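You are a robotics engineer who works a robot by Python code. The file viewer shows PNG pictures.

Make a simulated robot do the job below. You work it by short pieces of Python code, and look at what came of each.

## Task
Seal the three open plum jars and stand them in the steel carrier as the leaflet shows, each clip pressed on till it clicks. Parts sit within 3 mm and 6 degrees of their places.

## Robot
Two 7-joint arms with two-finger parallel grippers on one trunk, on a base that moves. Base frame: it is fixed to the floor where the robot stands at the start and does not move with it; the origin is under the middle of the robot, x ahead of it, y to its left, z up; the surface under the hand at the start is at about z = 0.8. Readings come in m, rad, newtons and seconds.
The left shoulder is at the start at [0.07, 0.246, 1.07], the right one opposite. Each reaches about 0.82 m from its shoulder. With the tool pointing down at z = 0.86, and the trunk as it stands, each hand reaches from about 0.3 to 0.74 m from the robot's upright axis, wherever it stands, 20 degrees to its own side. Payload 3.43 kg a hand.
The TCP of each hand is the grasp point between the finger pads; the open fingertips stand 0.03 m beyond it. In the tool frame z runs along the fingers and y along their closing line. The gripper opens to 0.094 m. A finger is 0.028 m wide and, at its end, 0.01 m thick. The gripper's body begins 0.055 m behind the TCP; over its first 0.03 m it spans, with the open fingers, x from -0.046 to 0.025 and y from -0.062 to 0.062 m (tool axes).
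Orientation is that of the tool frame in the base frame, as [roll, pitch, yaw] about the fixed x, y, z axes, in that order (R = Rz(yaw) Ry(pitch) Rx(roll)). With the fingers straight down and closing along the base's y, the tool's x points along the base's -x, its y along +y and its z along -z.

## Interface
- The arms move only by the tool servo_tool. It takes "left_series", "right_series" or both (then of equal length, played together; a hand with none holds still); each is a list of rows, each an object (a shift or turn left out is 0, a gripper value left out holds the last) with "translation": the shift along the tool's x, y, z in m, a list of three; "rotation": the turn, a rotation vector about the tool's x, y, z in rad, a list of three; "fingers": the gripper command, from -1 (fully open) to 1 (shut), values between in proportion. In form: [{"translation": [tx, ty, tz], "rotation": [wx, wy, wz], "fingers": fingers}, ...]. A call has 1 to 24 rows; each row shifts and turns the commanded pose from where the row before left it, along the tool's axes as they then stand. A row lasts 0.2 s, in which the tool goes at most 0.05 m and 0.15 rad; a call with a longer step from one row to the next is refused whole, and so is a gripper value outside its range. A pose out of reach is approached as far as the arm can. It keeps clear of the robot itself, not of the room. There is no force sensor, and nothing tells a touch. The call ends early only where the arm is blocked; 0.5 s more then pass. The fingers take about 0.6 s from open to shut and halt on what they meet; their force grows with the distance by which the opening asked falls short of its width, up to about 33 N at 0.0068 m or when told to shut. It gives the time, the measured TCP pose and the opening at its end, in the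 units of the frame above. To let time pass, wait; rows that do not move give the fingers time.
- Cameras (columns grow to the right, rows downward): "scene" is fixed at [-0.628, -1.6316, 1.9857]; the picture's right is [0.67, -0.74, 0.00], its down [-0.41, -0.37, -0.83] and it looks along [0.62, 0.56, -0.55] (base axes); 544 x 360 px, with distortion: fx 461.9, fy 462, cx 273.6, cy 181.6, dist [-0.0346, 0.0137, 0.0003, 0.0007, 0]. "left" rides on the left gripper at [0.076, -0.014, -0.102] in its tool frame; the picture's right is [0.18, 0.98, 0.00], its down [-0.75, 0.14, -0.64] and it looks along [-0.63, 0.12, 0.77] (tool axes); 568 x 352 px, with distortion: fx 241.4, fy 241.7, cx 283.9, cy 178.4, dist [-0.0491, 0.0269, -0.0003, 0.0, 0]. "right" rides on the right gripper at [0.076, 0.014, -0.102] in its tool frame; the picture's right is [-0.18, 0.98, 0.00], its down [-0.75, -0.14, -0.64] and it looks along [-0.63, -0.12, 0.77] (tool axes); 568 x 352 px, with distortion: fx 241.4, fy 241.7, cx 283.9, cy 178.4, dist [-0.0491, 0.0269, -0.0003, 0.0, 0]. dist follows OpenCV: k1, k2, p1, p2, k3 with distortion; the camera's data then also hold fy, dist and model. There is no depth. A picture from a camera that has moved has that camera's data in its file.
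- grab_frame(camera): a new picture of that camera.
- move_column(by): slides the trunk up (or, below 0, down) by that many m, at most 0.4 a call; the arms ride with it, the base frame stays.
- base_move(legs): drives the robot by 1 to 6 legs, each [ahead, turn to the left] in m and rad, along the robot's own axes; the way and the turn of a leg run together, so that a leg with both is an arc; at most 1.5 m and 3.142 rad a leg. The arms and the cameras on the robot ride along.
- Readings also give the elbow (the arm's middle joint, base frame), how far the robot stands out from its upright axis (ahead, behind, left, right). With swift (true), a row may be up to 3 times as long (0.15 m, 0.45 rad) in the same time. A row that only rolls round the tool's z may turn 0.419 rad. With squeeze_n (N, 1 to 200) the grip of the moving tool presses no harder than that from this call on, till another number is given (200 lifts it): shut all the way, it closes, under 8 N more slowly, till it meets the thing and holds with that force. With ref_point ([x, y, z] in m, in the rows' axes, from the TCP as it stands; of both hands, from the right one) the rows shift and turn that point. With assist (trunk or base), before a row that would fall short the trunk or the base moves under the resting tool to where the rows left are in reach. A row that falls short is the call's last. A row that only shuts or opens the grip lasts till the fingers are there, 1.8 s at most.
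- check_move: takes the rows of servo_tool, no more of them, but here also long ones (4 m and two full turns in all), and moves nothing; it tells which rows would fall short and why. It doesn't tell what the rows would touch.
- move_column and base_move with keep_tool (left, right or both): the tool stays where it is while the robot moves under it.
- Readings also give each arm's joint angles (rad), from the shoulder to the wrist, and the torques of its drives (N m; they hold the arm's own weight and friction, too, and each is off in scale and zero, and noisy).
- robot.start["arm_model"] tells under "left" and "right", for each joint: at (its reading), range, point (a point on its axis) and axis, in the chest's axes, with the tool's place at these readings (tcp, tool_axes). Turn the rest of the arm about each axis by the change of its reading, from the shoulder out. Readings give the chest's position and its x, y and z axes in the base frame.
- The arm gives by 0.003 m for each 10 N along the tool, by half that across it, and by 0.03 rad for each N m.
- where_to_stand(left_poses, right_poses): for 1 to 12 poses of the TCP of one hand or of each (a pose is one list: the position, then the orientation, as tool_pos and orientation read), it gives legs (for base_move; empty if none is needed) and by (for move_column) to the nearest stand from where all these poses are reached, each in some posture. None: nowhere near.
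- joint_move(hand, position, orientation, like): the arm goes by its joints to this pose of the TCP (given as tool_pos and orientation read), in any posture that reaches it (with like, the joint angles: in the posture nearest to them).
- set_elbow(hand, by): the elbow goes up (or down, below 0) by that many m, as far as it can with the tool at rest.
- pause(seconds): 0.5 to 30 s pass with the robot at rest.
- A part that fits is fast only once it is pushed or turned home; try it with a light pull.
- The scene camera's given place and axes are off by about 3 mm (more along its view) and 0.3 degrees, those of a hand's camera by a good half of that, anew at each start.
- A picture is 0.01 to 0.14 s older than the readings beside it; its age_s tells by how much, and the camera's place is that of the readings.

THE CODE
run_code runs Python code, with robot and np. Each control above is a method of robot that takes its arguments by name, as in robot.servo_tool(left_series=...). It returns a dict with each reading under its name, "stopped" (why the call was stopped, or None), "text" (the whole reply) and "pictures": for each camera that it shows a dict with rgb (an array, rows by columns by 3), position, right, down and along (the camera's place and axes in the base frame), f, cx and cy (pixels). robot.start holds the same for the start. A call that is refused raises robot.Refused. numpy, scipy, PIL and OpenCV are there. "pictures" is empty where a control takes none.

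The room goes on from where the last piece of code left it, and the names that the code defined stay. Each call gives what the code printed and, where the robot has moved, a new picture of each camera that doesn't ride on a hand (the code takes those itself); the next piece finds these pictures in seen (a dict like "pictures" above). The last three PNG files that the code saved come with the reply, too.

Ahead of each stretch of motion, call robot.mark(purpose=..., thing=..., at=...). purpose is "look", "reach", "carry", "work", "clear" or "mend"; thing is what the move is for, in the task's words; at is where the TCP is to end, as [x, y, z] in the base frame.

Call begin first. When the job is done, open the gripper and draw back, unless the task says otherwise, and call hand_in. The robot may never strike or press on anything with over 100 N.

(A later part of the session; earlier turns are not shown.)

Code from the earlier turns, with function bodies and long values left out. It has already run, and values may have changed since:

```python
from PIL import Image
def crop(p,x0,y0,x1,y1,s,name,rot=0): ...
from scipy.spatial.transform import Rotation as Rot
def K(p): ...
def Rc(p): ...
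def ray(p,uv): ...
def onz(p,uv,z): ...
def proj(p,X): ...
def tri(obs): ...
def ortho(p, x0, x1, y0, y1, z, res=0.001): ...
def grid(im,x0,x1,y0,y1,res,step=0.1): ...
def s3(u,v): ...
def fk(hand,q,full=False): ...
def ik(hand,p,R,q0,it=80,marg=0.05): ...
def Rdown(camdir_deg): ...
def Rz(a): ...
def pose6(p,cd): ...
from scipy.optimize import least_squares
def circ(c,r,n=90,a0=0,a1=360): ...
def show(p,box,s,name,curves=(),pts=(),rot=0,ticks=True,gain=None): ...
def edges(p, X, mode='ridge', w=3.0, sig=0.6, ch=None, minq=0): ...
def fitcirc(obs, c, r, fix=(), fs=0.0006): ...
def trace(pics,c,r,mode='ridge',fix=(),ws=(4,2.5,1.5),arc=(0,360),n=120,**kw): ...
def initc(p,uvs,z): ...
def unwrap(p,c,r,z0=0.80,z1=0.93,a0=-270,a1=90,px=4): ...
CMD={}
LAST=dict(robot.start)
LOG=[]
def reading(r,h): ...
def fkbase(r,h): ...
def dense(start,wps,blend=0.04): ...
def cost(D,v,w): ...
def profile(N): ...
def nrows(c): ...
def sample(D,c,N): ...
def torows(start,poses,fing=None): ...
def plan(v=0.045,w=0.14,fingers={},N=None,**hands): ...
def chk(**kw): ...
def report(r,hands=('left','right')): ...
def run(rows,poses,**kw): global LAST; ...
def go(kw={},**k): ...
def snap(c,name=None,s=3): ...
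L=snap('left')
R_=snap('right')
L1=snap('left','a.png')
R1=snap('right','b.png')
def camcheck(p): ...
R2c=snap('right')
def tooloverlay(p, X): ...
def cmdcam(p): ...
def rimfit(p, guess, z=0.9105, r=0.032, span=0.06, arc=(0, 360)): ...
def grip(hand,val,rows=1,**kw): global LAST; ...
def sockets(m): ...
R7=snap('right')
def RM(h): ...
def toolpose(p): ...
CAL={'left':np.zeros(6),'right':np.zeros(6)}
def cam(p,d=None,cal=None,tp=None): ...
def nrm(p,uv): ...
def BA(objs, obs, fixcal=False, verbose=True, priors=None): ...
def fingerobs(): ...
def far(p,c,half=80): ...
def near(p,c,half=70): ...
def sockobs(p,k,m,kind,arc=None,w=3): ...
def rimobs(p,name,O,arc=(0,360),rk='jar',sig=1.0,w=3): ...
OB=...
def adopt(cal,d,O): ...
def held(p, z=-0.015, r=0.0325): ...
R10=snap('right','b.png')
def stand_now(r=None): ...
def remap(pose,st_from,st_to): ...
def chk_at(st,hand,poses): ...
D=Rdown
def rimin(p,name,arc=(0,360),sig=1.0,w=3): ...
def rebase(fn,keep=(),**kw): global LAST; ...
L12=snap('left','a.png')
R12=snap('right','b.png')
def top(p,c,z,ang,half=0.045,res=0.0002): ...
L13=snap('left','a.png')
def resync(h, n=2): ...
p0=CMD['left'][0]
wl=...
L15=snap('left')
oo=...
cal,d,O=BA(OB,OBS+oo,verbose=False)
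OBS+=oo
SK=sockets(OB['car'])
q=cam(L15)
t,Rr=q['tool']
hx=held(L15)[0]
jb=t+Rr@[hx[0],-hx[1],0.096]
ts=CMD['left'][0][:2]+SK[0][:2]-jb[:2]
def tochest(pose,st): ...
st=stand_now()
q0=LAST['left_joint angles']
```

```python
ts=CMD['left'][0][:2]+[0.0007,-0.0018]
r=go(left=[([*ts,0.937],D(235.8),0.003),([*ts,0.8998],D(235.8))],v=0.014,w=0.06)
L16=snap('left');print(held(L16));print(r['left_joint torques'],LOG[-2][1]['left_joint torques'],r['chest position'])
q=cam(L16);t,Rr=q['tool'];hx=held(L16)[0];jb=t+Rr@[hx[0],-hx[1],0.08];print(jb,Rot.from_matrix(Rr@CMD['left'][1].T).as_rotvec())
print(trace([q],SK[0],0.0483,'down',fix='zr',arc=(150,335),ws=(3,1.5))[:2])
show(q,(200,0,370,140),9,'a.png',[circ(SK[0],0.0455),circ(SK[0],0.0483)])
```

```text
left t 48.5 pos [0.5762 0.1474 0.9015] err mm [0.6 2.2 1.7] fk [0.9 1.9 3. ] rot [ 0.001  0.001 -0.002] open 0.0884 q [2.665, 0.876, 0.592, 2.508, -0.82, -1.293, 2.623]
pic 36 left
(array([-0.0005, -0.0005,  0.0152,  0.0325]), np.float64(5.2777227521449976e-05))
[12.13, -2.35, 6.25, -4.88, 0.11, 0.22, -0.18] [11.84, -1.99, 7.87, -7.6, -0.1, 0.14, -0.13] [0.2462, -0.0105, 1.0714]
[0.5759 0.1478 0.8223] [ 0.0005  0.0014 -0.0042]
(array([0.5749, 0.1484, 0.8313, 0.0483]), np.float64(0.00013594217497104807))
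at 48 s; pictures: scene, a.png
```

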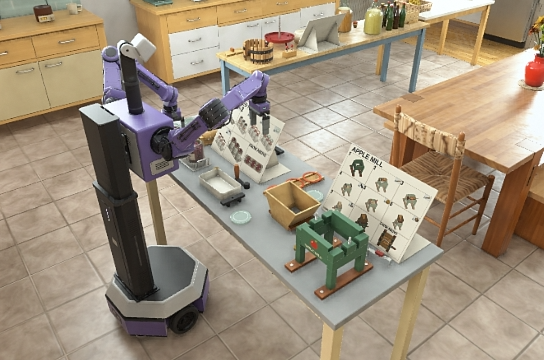

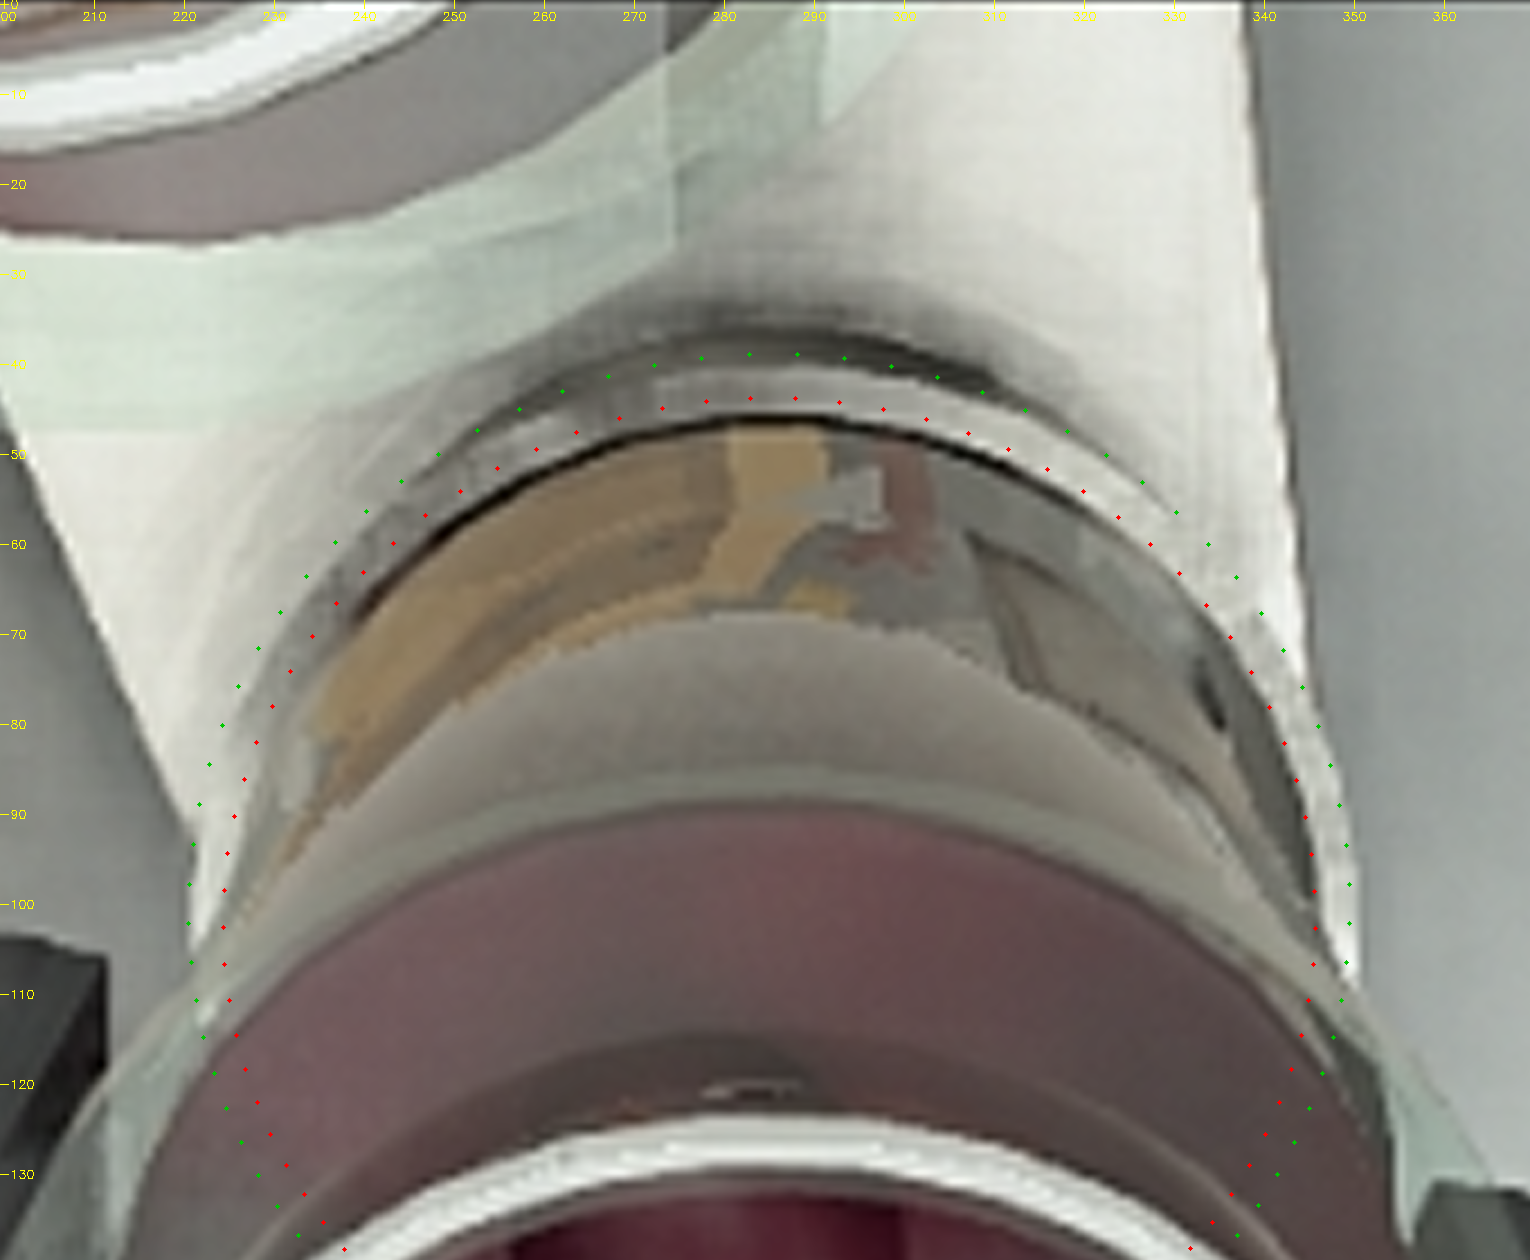

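```python
def fakecam(h,pose,like):
    p=dict(like);p['cam']=h;return cam(p,tp=(np.array(pose[0],float),pose[1]))
for pose in [([0.78,0.30,1.04],D(110)),([0.76,0.29,1.03],D(120)),([0.76,0.29,1.03],D(150))]:
    print(proj(fakecam('left',pose,L16),[[*s[:2],0.916] for s in SK]+[[*OB['l3'],0.814]]).round())
robot.mark(purpose='clear',thing='left plum jar',at=[0.76,0.29,1.04])
r=grip('left',-1)
wl=[([*ts,0.985],D(235),0.03),([0.76,0.29,1.04],D(120))]
chk(left=wl)
r=go(left=wl,v=0.04)
L17=snap('left','a.png')
ORG=[1,-0.5,-0.5]
def orange(p):
    g=p['rgb'].astype(float);q=dict(p);v=np.clip((g[...,0]-1.45*g[...,1])*2+60,0,255);q['rgb']=np.repeat(v[...,None],3,2);return q
Image.fromarray(np.hstack([show(R12,(130,10,270,200),6,None),show(orange(R12),(130,10,270,200),6,None).astype(np.uint8)])).save('b.png')
```

```text
[[ 33. 115.]
 [ 23. 178.]
 [ 15. 222.]
 [300.  64.]]
[[ 15.  77.]
 [-16. 146.]
 [-40. 194.]
 [316.  74.]]
[[ -152.  -213.]
 [ -503.  -241.]
 [-1086.  -312.]
 [  305.    88.]]
left t 49.0 pos [0.5755 0.1469 0.9012] err mm [-0.1  1.7  1.4] fk [ 0.2 -0.   0.1] rot [ 0.003  0.002 -0.002] open 0.0941 q [2.66, 0.871, 0.59, 2.508, -0.827, -1.283, 2.625]
18 rows: every row is in reach
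left t 53.0 pos [0.7607 0.2917 1.0406] err mm [0.7 1.7 0.6] fk [0.6 0.1 0.8] rot [ 0.002  0.004 -0.004] open 0.0941 q [2.356, 1.091, 1.049, 1.698, -0.471, -2.136, 0.316]
pic 37 left
Traceback (most recent call last):
  File "code38", line 15, in <module>
    Image.fromarray(np.hstack([show(R12,(130,10,270,200),6,None),show(orange(R12),(130,10,270,200),6,None).astype(np.uint8)])).save('b.png')
                                                                 ~~~~^^^^^^^^^^^^^^^^^^^^^^^^^^^^^^^^^^^^^
  File "code6", line 26, in show
    I=Image.fromarray(im)
TypeError: Cannot handle this data type: (1, 1, 3), <f8
at 53 s; pictures: scene, a.png
```

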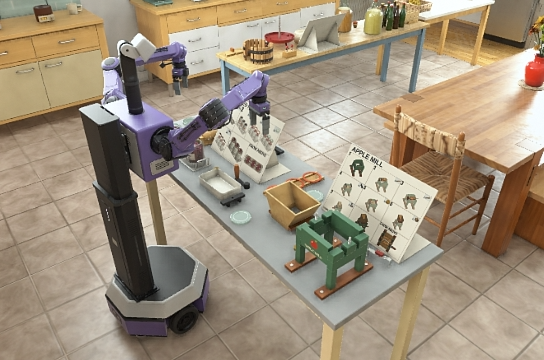

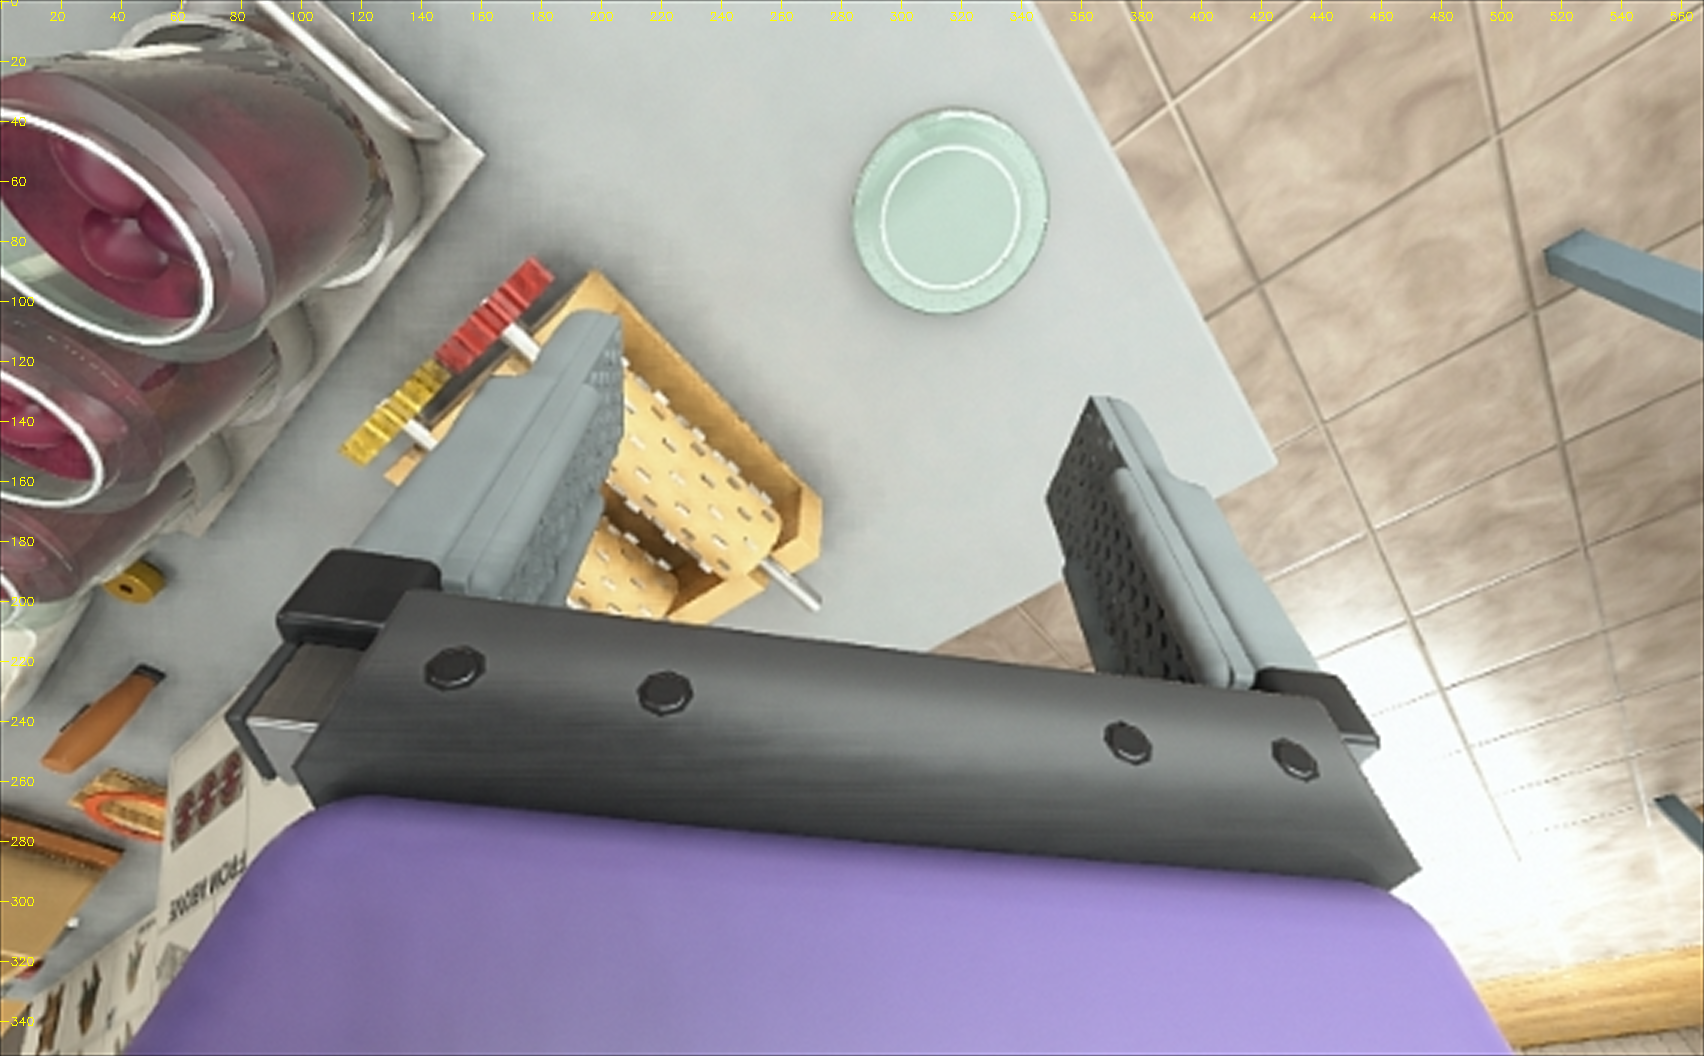

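```python
def orange(p):
    g=p['rgb'].astype(float);q=dict(p);v=np.clip((g[...,0]-1.45*g[...,1])*2+60,0,255);q['rgb']=np.repeat(v[...,None],3,2).astype(np.uint8);return q
OB['ring']=np.array([0.815,0.044,0.035])
OB['r1']=np.array([0.6123,-0.5204]);OB['r2']=np.array([0.712,-0.545]);OB['r3']=onz(cam(R12),(231,170),0.815)[:2]
def ringobs(p,name,arc=(0,360),w=2.5):
    q=orange(cam(p));out=[]
    for k,mode in [(1,'down'),(2,'up')]:
        g=lambda O,k=k:np.r_[O[name][:2],O['ring'][0],O['ring'][k]];x=g(OB)
        out.append(('c',p,g,edges(q,circ(x[:3],x[3],60,*arc),mode,w,minq=12)[0],0.35))
    return out
for it in range(2):
    oo=ringobs(R_,'r1')+ringobs(R_,'r2')+ringobs(R1,'r1')+ringobs(R1,'r2')+ringobs(R12,'r1')+ringobs(R12,'r2',(20,300))+ringobs(R12,'r3',(-30,190))+ringobs(R10,'r1',(0,180))
    oo=[o for o in oo if len(o[3])]
    sub={k:OB[k] for k in ['ring','r1','r2','r3']}
    cal,d,O=BA(sub,oo,fixcal=True,verbose=it==1);OB.update(O)
cs=[circ([*OB[n],OB['ring'][0]],OB['ring'][k],60) for n in ['r1','r2','r3'] for k in (1,2)]
show(cam(R12),(100,10,280,200),7,'a.png',cs)
Image.fromarray(grid(ortho(cam(R12),0.5,0.95,-0.8,-0.35,OB['ring'][0],0.0004),0.5,0.95,-0.8,-0.35,0.0004,0.05)).save('b.png')
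```

```text
cost 43.55556894350166 cal {'left': array([ 0.3, -0.6,  0.6, -3. , -0.1,  1.1]), 'right': array([ 0.2,  0. , -1.2,  0.8, -1.3, -0.7])}
ring [0.8113 0.0446 0.0335] +- [1.1 0.2 0.2]
r1 [ 0.6154 -0.5225] +- [0.6 0.5]
r2 [ 0.7127 -0.5464] +- [0.9 0.6]
r3 [ 0.8098 -0.5706] +- [1.2 0.7]
res [(1, 'c', 0.18), (1, 'c', 0.27), (1, 'c', 0.23), (1, 'c', 0.27), (4, 'c', 0.23), (4, 'c', 0.29), (4, 'c', 0.28), (4, 'c', 0.36), (32, 'c', 0.16), (32, 'c', 0.56), (32, 'c', 0.19), (32, 'c', 0.45), (32, 'c', 0.13), (32, 'c', 0.14), (26, 'c', 0.21), (26, 'c', 0.25)]
at 53 s; pictures: a.png, b.png
```

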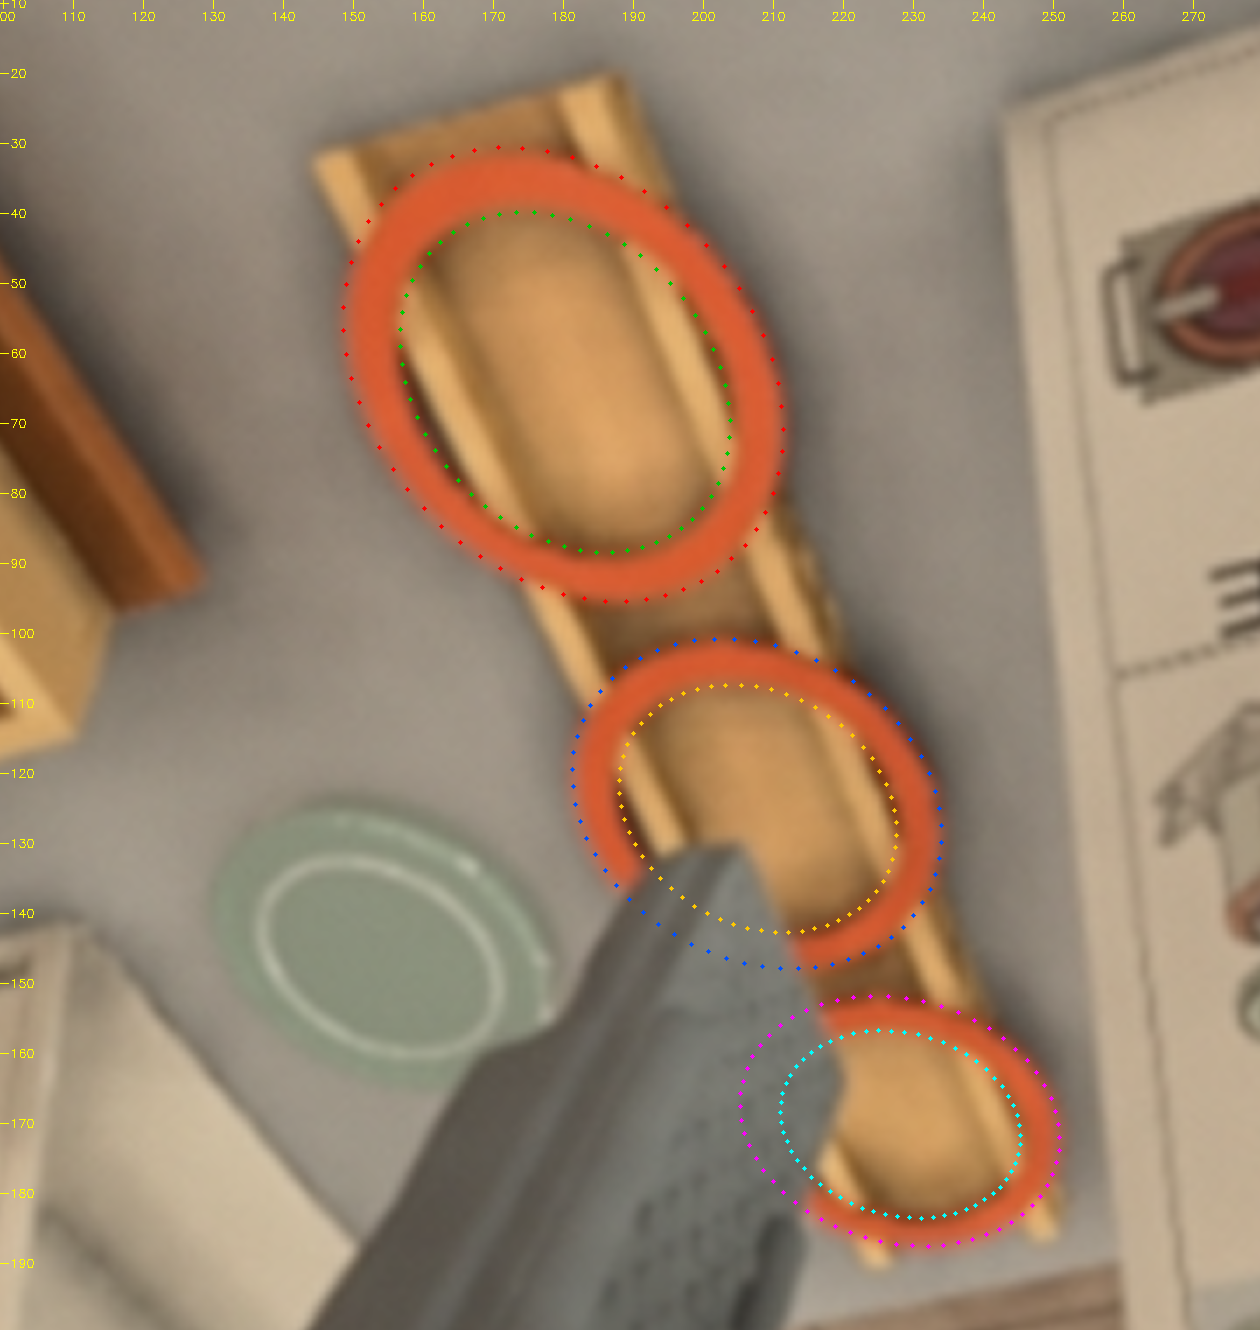

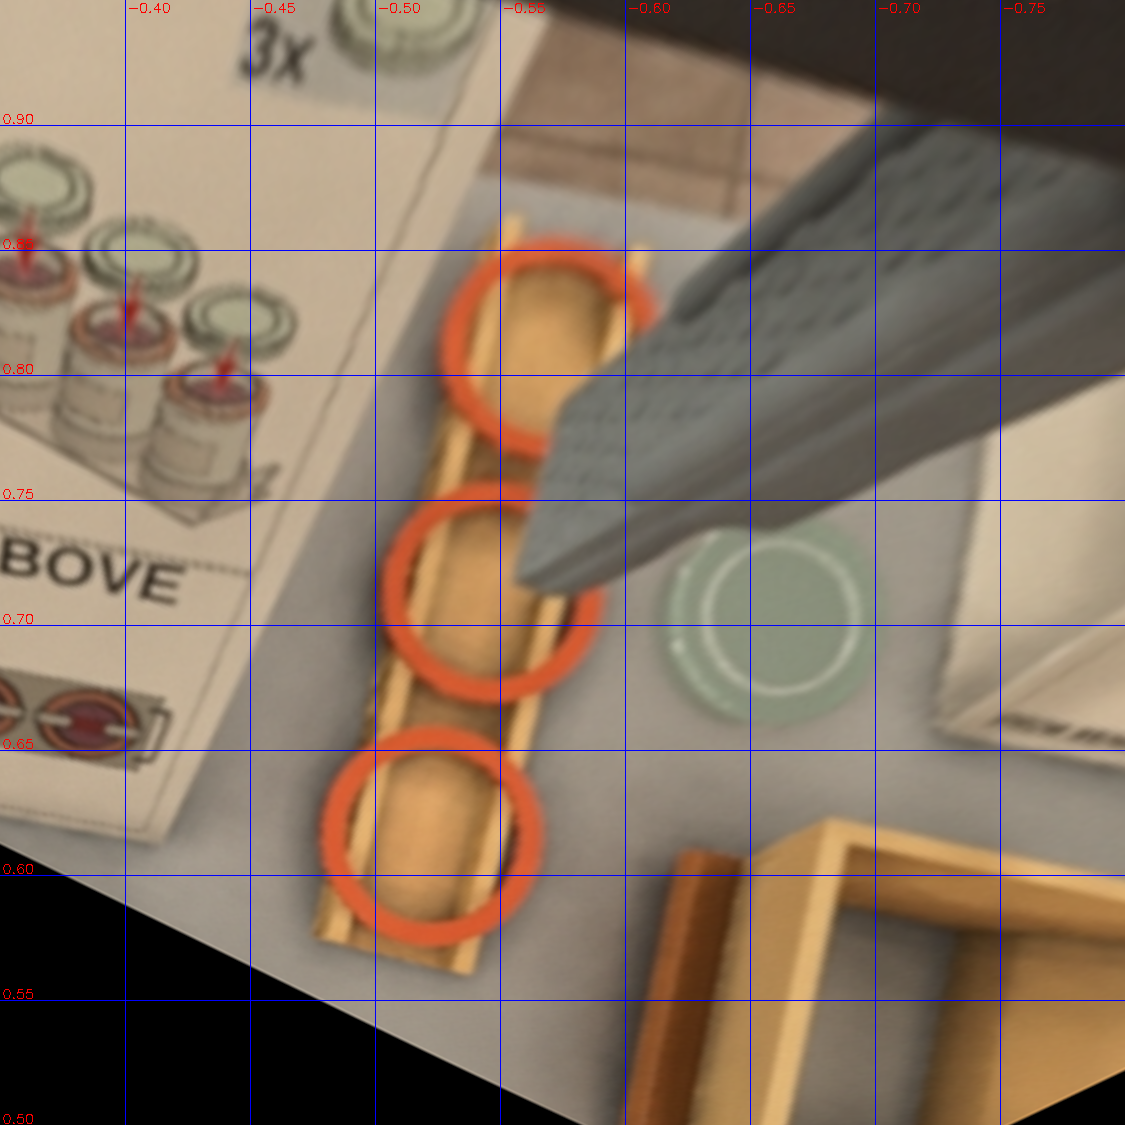

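```python
cR,c1,c7,c10,c12,c2=[cam(p) for p in (R_,R1,R7,R10,R12,R2c)]
HP={}
HP['farL']=tri([(c1,(305.8,191.5)),(c12,(110.3,115.3))])
HP['nearL']=tri([(c1,(301.7,126.3)),(c10,(135.5,160.5)),(c7,(82,244.5)),(cR,s3(537,393))])
HP['nearR']=tri([(c1,(166,140.7)),(c10,(14.5,176)),(cR,s3(150,387))])
HP['farR']=tri([(c10,(74,228)),(cR,s3(275,568))])
HP['leafBR']=tri([(c12,(243.3,25)),(c10,(272.3,154.7)),(cR,s3(867,442))])
HP['leafBL']=tri([(c10,(508,119)),(c7,(486,139)),(cam(L1),(129.5,46.5)),(cam(L),s3(698,298))])
HP['crank']=tri([(c10,(325.5,143.5)),(c1,(476,119.5)),(cR,s3(1032,430))])
for k,v in HP.items():print(k,v)
show(c12,(0,0,140,160),8,'a.png');show(c1,(260,110,380,210),10,'b.png')
```

```text
farL (array([ 0.6157, -0.5988,  0.9028]), [array([-0.1,  0.2]), array([ 0.1, -0.2])])
nearL (array([ 0.4883, -0.5705,  0.9056]), [array([ 0.2, -0.1]), array([0.9, 0.1]), array([-0.6, -0.4]), array([-0.5,  0.4])])
nearR (array([ 0.447 , -0.7707,  0.9028]), [array([-0.2, -0.5]), array([0.2, 0.8]), array([ 0.3, -0.3])])
farR (array([ 0.5668, -0.7859,  0.9104]), [array([0.3, 0.9]), array([-0.1, -0.9])])
leafBR (array([ 0.6129, -0.415 ,  0.8035]), [array([-0.2,  0.2]), array([0.1, 0.4]), array([ 0.2, -0.5])])
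leafBL (array([ 0.6878, -0.0034,  0.8029]), [array([ 0.1, -0.1]), array([-0.2, -0.8]), array([-0.9, -0.1]), array([0.3, 0.6])])
crank (array([ 0.5774, -0.312 ,  0.8753]), [array([-0.1,  0.3]), array([-0.1,  0. ]), array([ 0.2, -0.2])])
at 53 s; pictures: a.png, b.png
```

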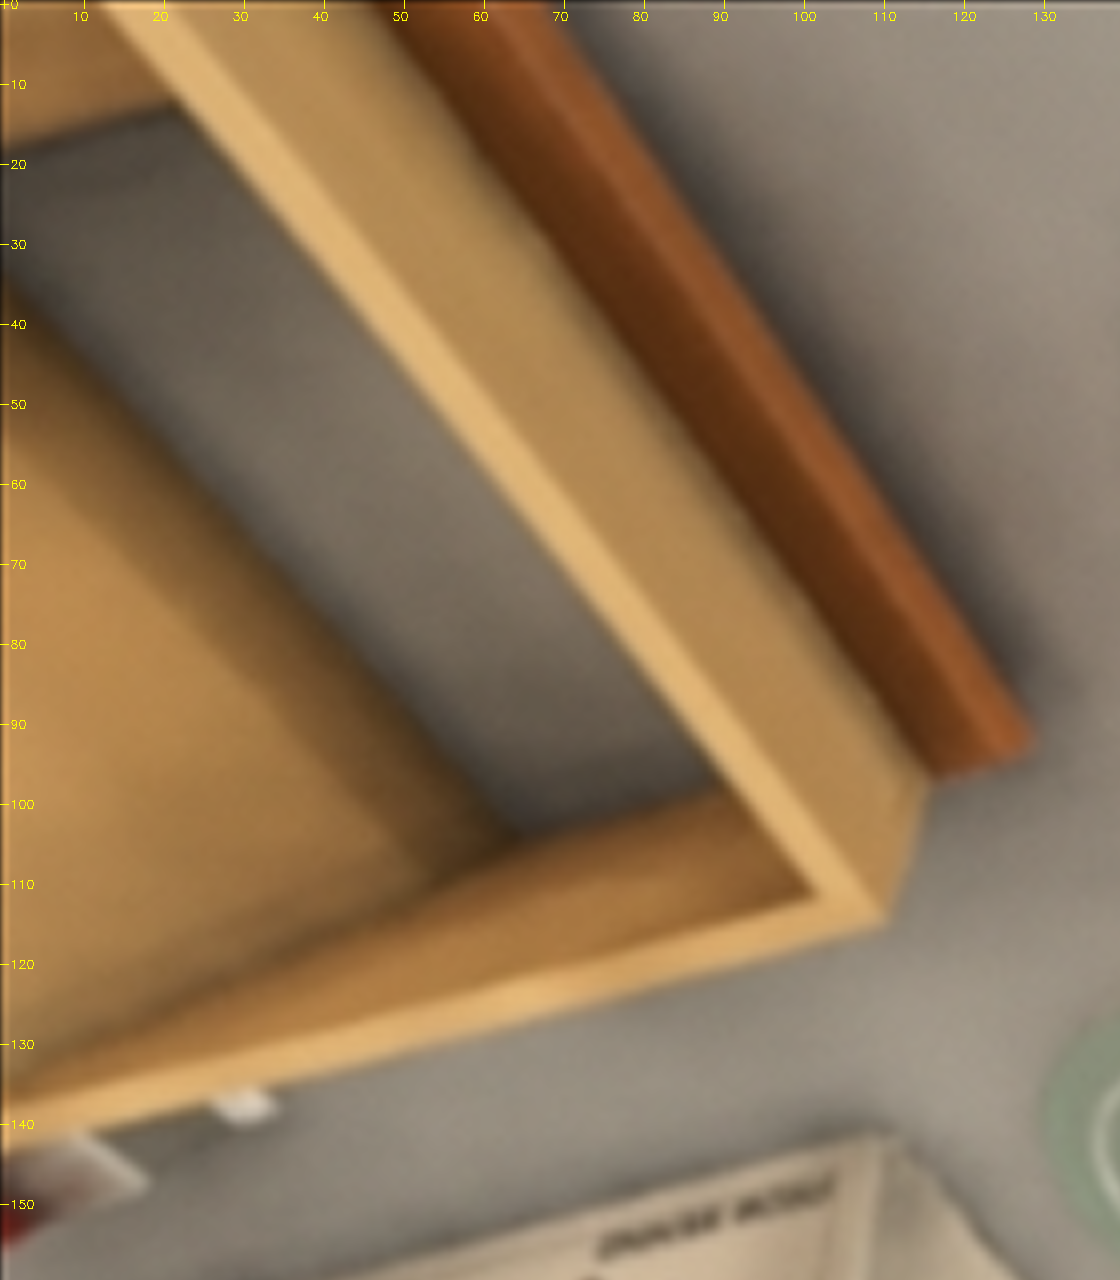

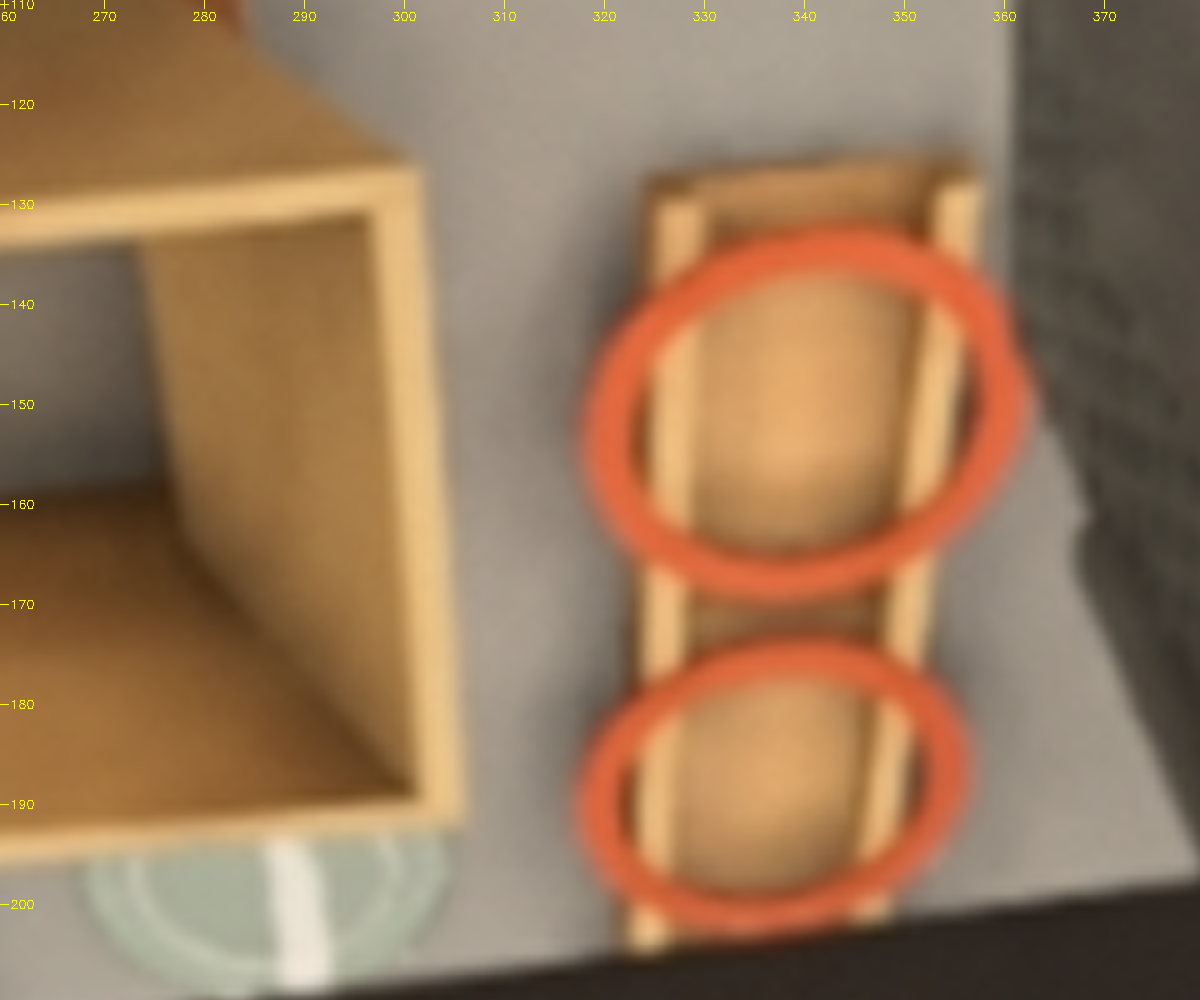

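```python
qt=cam(R12,tp=(np.zeros(3),np.eye(3)))
def onx(q,uv,x):
    d=ray(q,uv);o=q['position'];return o+d*((x-o[0])/d[:,0])[:,None]
print('finger outline',onx(qt,[(372,101),(392,122),(404,122),(449,178)],0.012))
print('carriage',onx(qt,[(456,178.5),(475,200)],0.02),'body',onx(qt,[(433,191),(470,247)],0.025))
def resyncR(h,n=3):
    Es=[Rot.from_matrix(reading(r,h)[1]@c[h][1].T).as_rotvec()*0.5+0.5*Rot.from_matrix(fkbase(r,h)[1]@c[h][1].T).as_rotvec() for c,r in LOG[-n:]]
    e=np.mean(Es,0);print('resyncR',e);CMD[h]=(CMD[h][0],Rot.from_rotvec(e).as_matrix()@CMD[h][1])
resync('right',6);resyncR('right',6)
robot.mark(purpose='reach',thing='rubber ring',at=[*OB['r1'],0.838])
wr=[([*(OB['r1']+[0.002,0.004]),0.975],D(166),0.05),([*(OB['r1']+[0,0.001]),0.868],D(166))]
chk(right=wr)
r=go(right=wr,v=0.035)
R13=snap('right');q=cam(R13)
cs=[circ([*OB[n],OB['ring'][0]],OB['ring'][k],60) for n in ['r1','r2'] for k in (1,2)]
show(q,(0,0,568,352),3,'a.png',cs);print(q['tool'][0],Rot.from_matrix(q['tool'][1]@CMD['right'][1].T).as_rotvec())
```

```text
finger outline [[ 0.012   0.0547  0.0336]
 [ 0.012   0.0569  0.0062]
 [ 0.012   0.0621  0.0044]
 [ 0.012   0.0619 -0.0384]]
carriage [[ 0.02    0.0577 -0.0471]
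 [ 0.02    0.0579 -0.0565]] body [[ 0.025   0.0459 -0.0557]
 [ 0.025   0.0457 -0.0735]]
resync [ 1.3  0.8 -1.3]
resyncR [ 0.0013 -0.0018 -0.0033]
9 rows: every row is in reach
right t 56.3 pos [ 0.6169 -0.5226  0.8695] err mm [ 1.5 -1.1  1.5] fk [ 1.2 -1.   0.6] rot [-0.001  0.    -0.006] open 0.0941 q [2.592, 1.674, 0.572, 1.894, -0.998, -1.979, 1.079]
pic 38 right
[ 0.6161 -0.5218  0.8685] [-0.0003  0.0007 -0.0043]
at 56 s; pictures: scene, a.png
```

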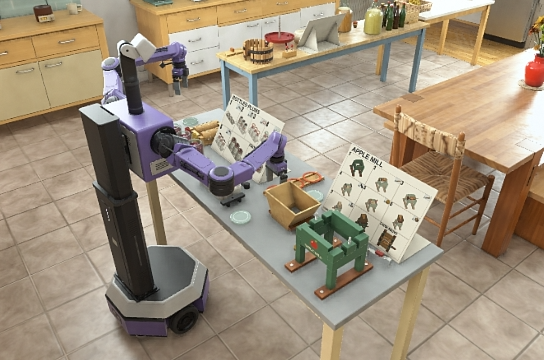

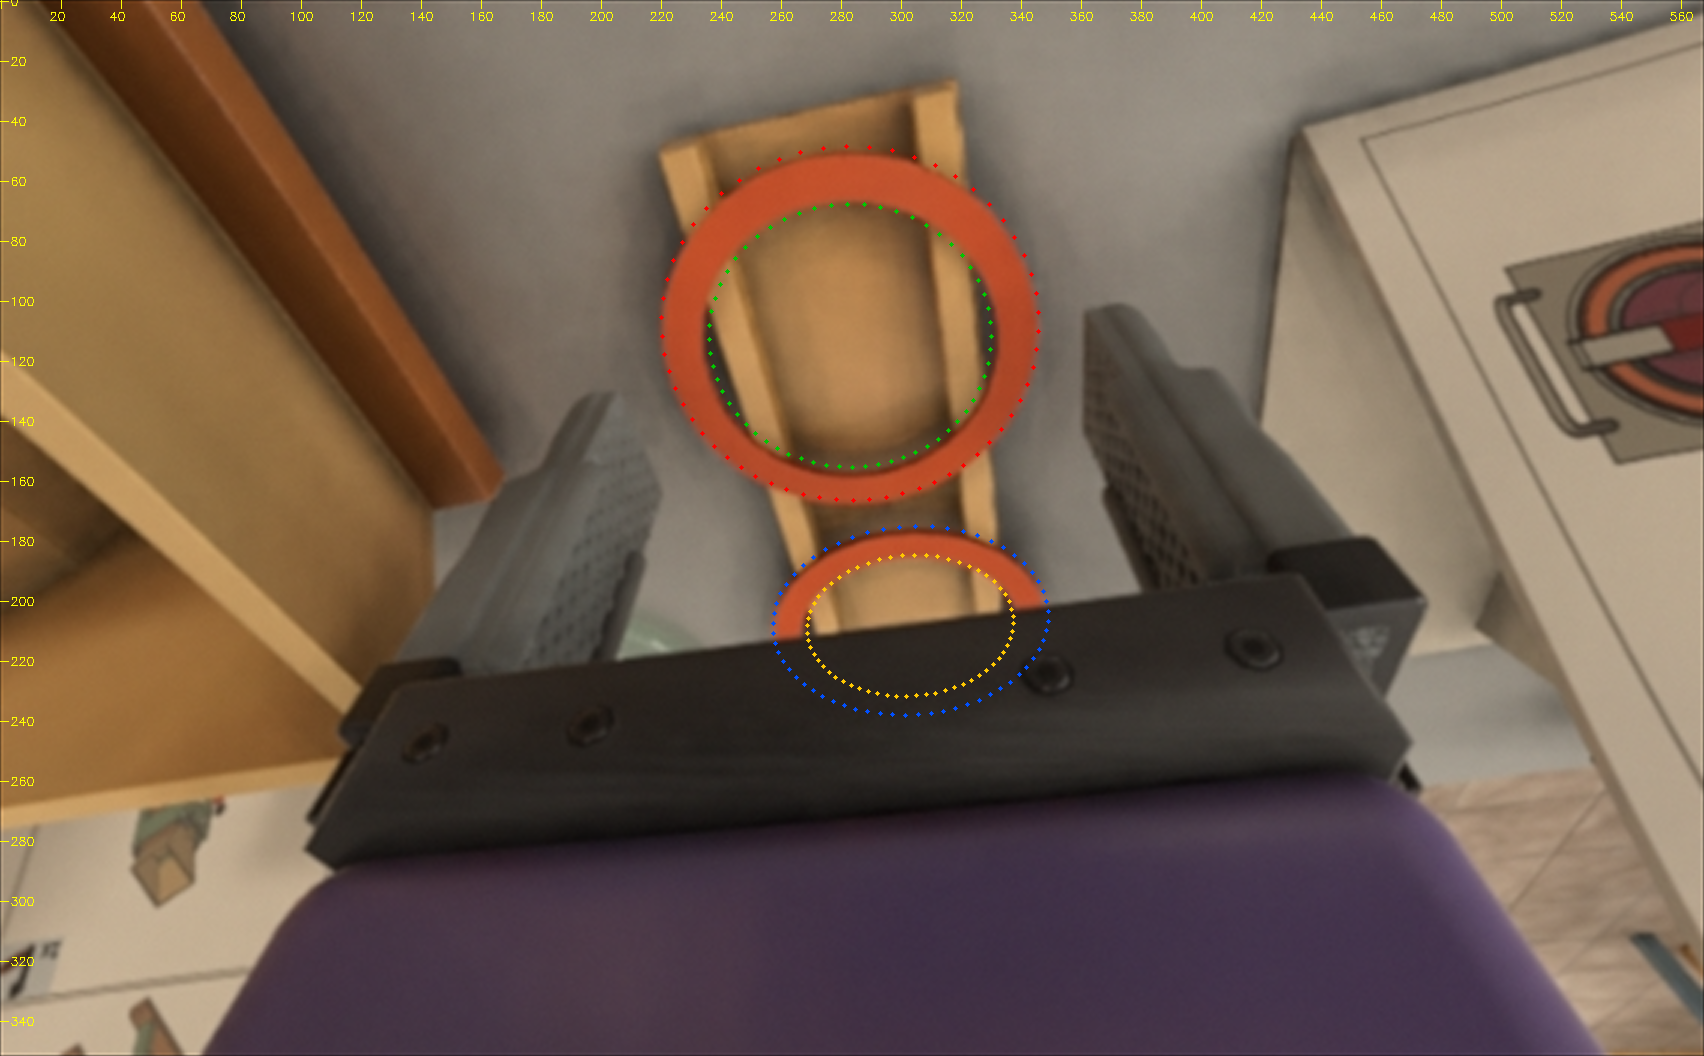

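```python
print(LAST['right_elbow'])
def orange(p):
    g=p['rgb'].astype(float);q=dict(p);v=np.clip((g[...,0]-1.3*g[...,1])*1.4+70,0,255);q['rgb']=np.repeat(v[...,None],3,2).astype(np.uint8);return q
OB['ring']=np.array([0.8128,0.044,0.0345,0.003])  # top z, outer r, inner r, thickness
def inarc(a,arc): return (a-arc[0])%360<=(arc[1]-arc[0])
def ringobs(p,name,arc=(0,360),w=2.5):
    q=orange(cam(p));out=[];c=OB[name]
    a0=np.degrees(np.arctan2(q['position'][1]-c[1],q['position'][0]-c[0]));dist=np.linalg.norm(q['position'][:2]-c)
    for k,mode in [(1,'down'),(2,'up')]:
        h=np.degrees(np.arccos(min(1,OB['ring'][k]/dist)))
        for side,ar in [('near',(a0-h,a0+h)),('far',(a0+h,a0+360-h))]:
            low=(side=='near')==(k==1)
            g=lambda O,k=k,low=low:np.r_[O[name][:2],O['ring'][0]-low*O['ring'][3],O['ring'][k]];x=g(OB)
            uv=edges(q,circ(x[:3],x[3],30,*ar),mode,w,minq=8)[0]
            if len(uv):
                X=onz(q,uv,x[2]).reshape(-1,3);a=np.degrees(np.arctan2(X[:,1]-c[1],X[:,0]-c[0]));uv=uv[inarc(a,arc)]
            if len(uv)>2: out.append(('c',p,g,uv,0.35))
    return out
for it in range(2):
    oo=ringobs(R_,'r1')+ringobs(R1,'r1')+ringobs(R1,'r2')+ringobs(R12,'r1')+ringobs(R12,'r2',(20,300))+ringobs(R12,'r3',(-30,190))+ringobs(R13,'r1',w=3)+ringobs(R13,'r2',(100,240),w=3)
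    cal,d,O=BA({k:OB[k] for k in ['ring','r1','r2','r3']},oo,fixcal=True,verbose=it==1);OB.update(O)
print(d[R13['id']])
q=cam(R13,d=d[R13['id']]);print(q['tool'][0])
cs=[circ([*OB['r1'],OB['ring'][0]-l*OB['ring'][3]],OB['ring'][k],60) for k in (1,2) for l in (0,1)]
show(q,(205,35,360,200),9,'a.png',cs)
```

```text
[0.2786, -0.5548, 1.0436]
cost 49.53451720724411 cal {'left': array([ 0.3, -0.6,  0.6, -3. , -0.1,  1.1]), 'right': array([ 0.2,  0. , -1.2,  0.8, -1.3, -0.7])}
ring [0.8137 0.0438 0.0347 0.0025] +- [0.8 0.1 0.1 0.3]
r1 [ 0.6153 -0.5224] +- [0.5 0.4]
r2 [ 0.7124 -0.5463] +- [0.6 0.4]
r3 [ 0.8093 -0.5704] +- [0.9 0.5]
res [(1, 'c', 0.13), (1, 'c', 0.17), (1, 'c', 0.14), (1, 'c', 0.3), (4, 'c', 0.09), (4, 'c', 0.11), (4, 'c', 0.17), (4, 'c', 0.29), (4, 'c', 0.15), (4, 'c', 0.14), (4, 'c', 0.3), (4, 'c', 0.44), (32, 'c', 0.13), (32, 'c', 0.05), (32, 'c', 0.14), (32, 'c', 0.12), (32, 'c', 0.1), (32, 'c', 0.05), (32, 'c', 0.13), (32, 'c', 0.17), (32, 'c', 0.16), (32, 'c', 0.13), (32, 'c', 0.12), (32, 'c', 0.16), (38, 'c', 0.14), (38, 'c', 0.12), (38, 'c', 0.19), (38, 'c', 0.19), (38, 'c', 0.29), (38, 'c', 0.36)]
[-0.0001  0.0002 -0.0005  0.0001  0.     -0.    ]
[ 0.616  -0.5216  0.868 ]
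at 56 s; pictures: a.png
```

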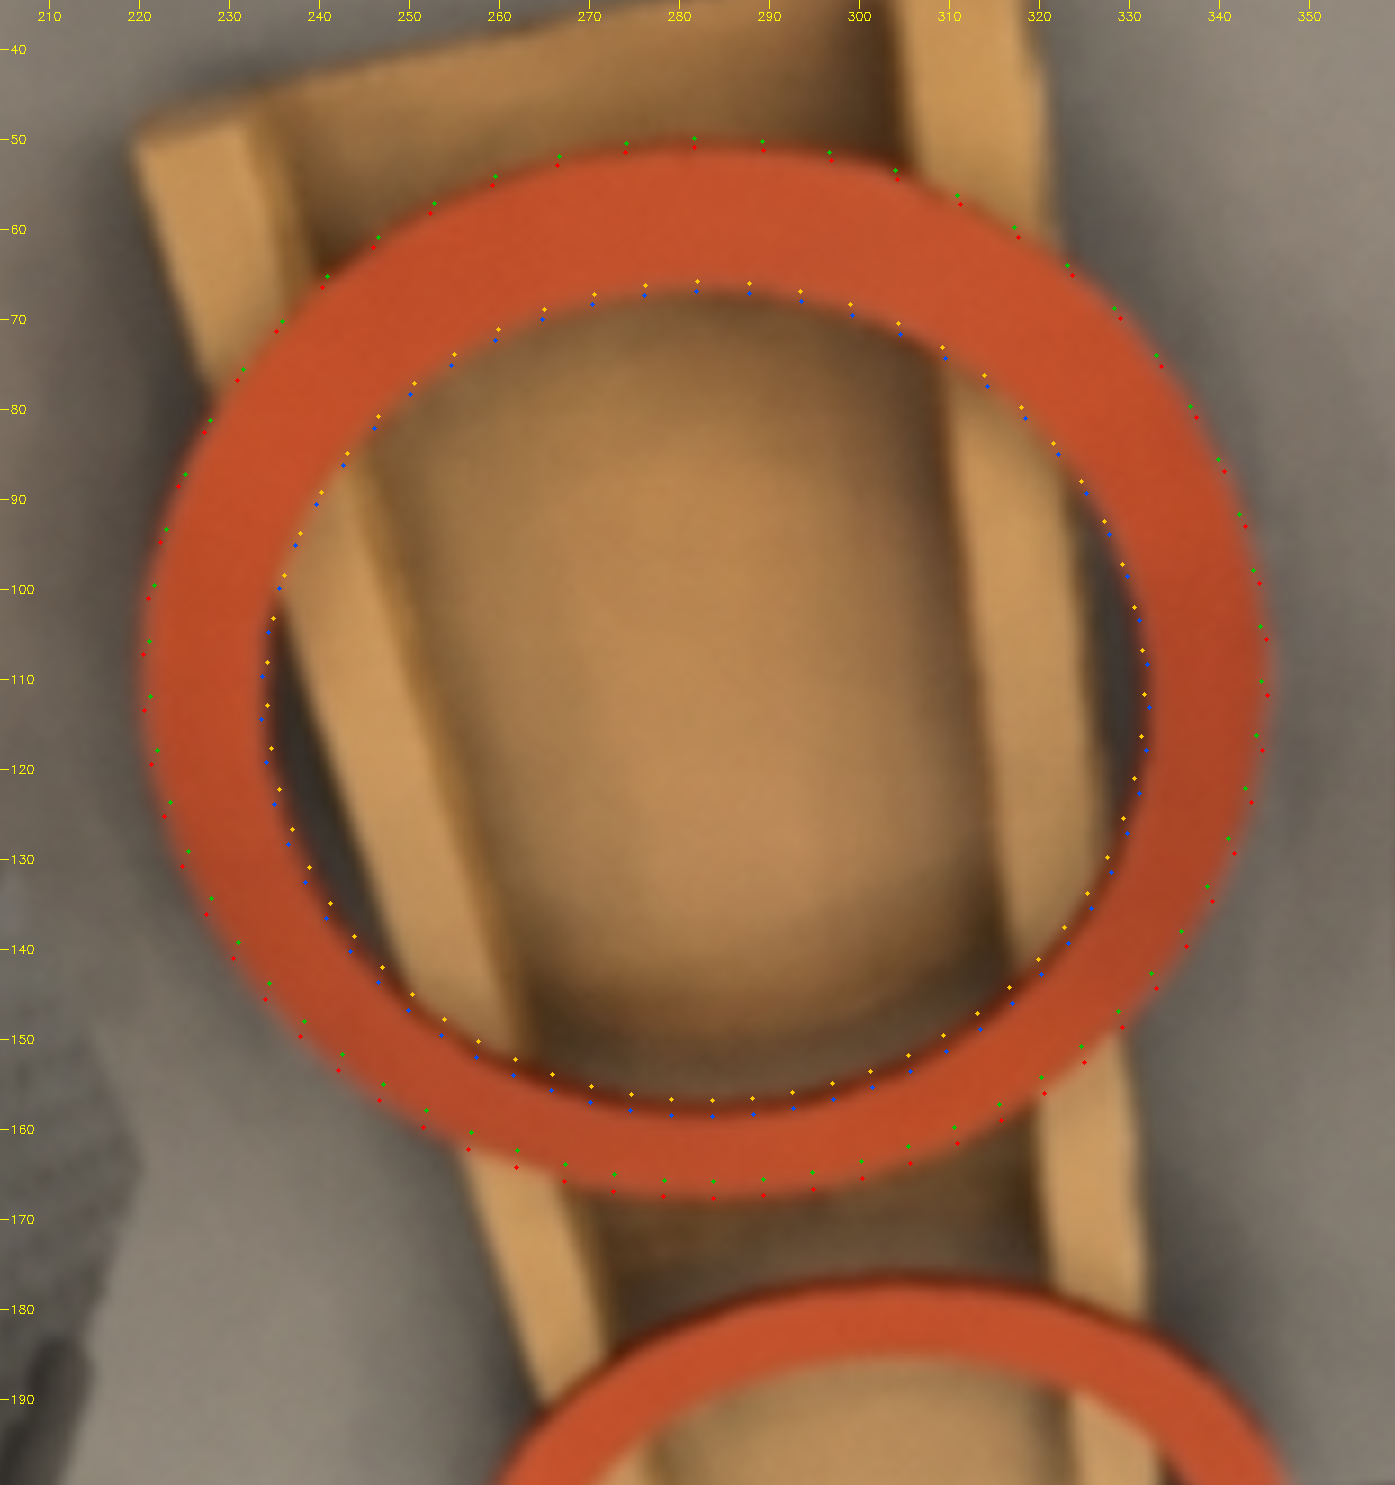

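```python
tr=CMD['right'][0][:2]+[-0.0007,-0.0008]
r=go(right=[([*tr,0.8385],D(166))],v=0.015)
r=grip('right',1,squeeze_n=12)
R14=snap('right','a.png')
def fitheld(p,init=None,verbose=True):
    # held ring in the tool frame (flipped, z up): centre of its top face and tilt about the closing line
    q=orange(cam(p,tp=(np.zeros(3),Rdown(0))));ro,ri,th=OB['ring'][1:]
    x=np.array([0,0,-0.0248,0.]) if init is None else np.array(init,float)
    def model(x,rad,low,a):
        Pl=np.c_[rad*np.cos(a),rad*np.sin(a),np.full(len(a),-low*th)]
        return Pl@Rot.from_rotvec([0,x[3],0]).as_matrix().T+x[:3]
    for w in (5,2.5,1.5):
        ob=[]
        for rad,mode,arc,low in [(ro,'down',(-50,50),1),(ro,'down',(125,235),0),(ri,'up',(-55,55),0),(ri,'up',(75,285),1)]:
            uv=edges(q,model(x,rad,low,np.radians(np.linspace(*arc,40))),mode,w,minq=6)[0]
            if len(uv):ob.append((rad,low,ray(q,uv)))
        def res(x):
            Rm=Rot.from_rotvec([0,x[3],0]).as_matrix();o=Rm.T@(q['position']-x[:3]);out=[]
            for rad,low,dd in ob:
                dl=dd@Rm;X=o+dl*((-low*th-o[2])/dl[:,2])[:,None];out.append(np.linalg.norm(X[:,:2],axis=1)-rad)
            return np.concatenate(out)
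        o=least_squares(res,x,loss='cauchy',f_scale=0.0003,x_scale=[.001,.001,.001,.03]);x=o.x
    if verbose:print('ring in hand',x,np.median(np.abs(o.fun)))
    return x
hx=fitheld(R14)
```

```text
right t 57.6 pos [ 0.6146 -0.5223  0.8393] err mm [-0.1  0.   0.8] fk [ 1.  -1.5  1. ] rot [-0.     0.001 -0.003] open 0.0941 q [2.566, 1.676, 0.517, 1.885, -1.079, -1.868, 1.018]
right t 58.7 pos [ 0.6148 -0.5223  0.8394] err mm [0.1 0.  0.9] fk [ 0.8 -1.8  0.7] rot [-0.001  0.    -0.005] open 0.0869 q [2.564, 1.674, 0.517, 1.883, -1.077, -1.868, 1.016]
pic 39 right
ring in hand [ 0.      0.0001 -0.025   0.0058] 0.00014194346611709138
at 59 s; pictures: scene, a.png
```

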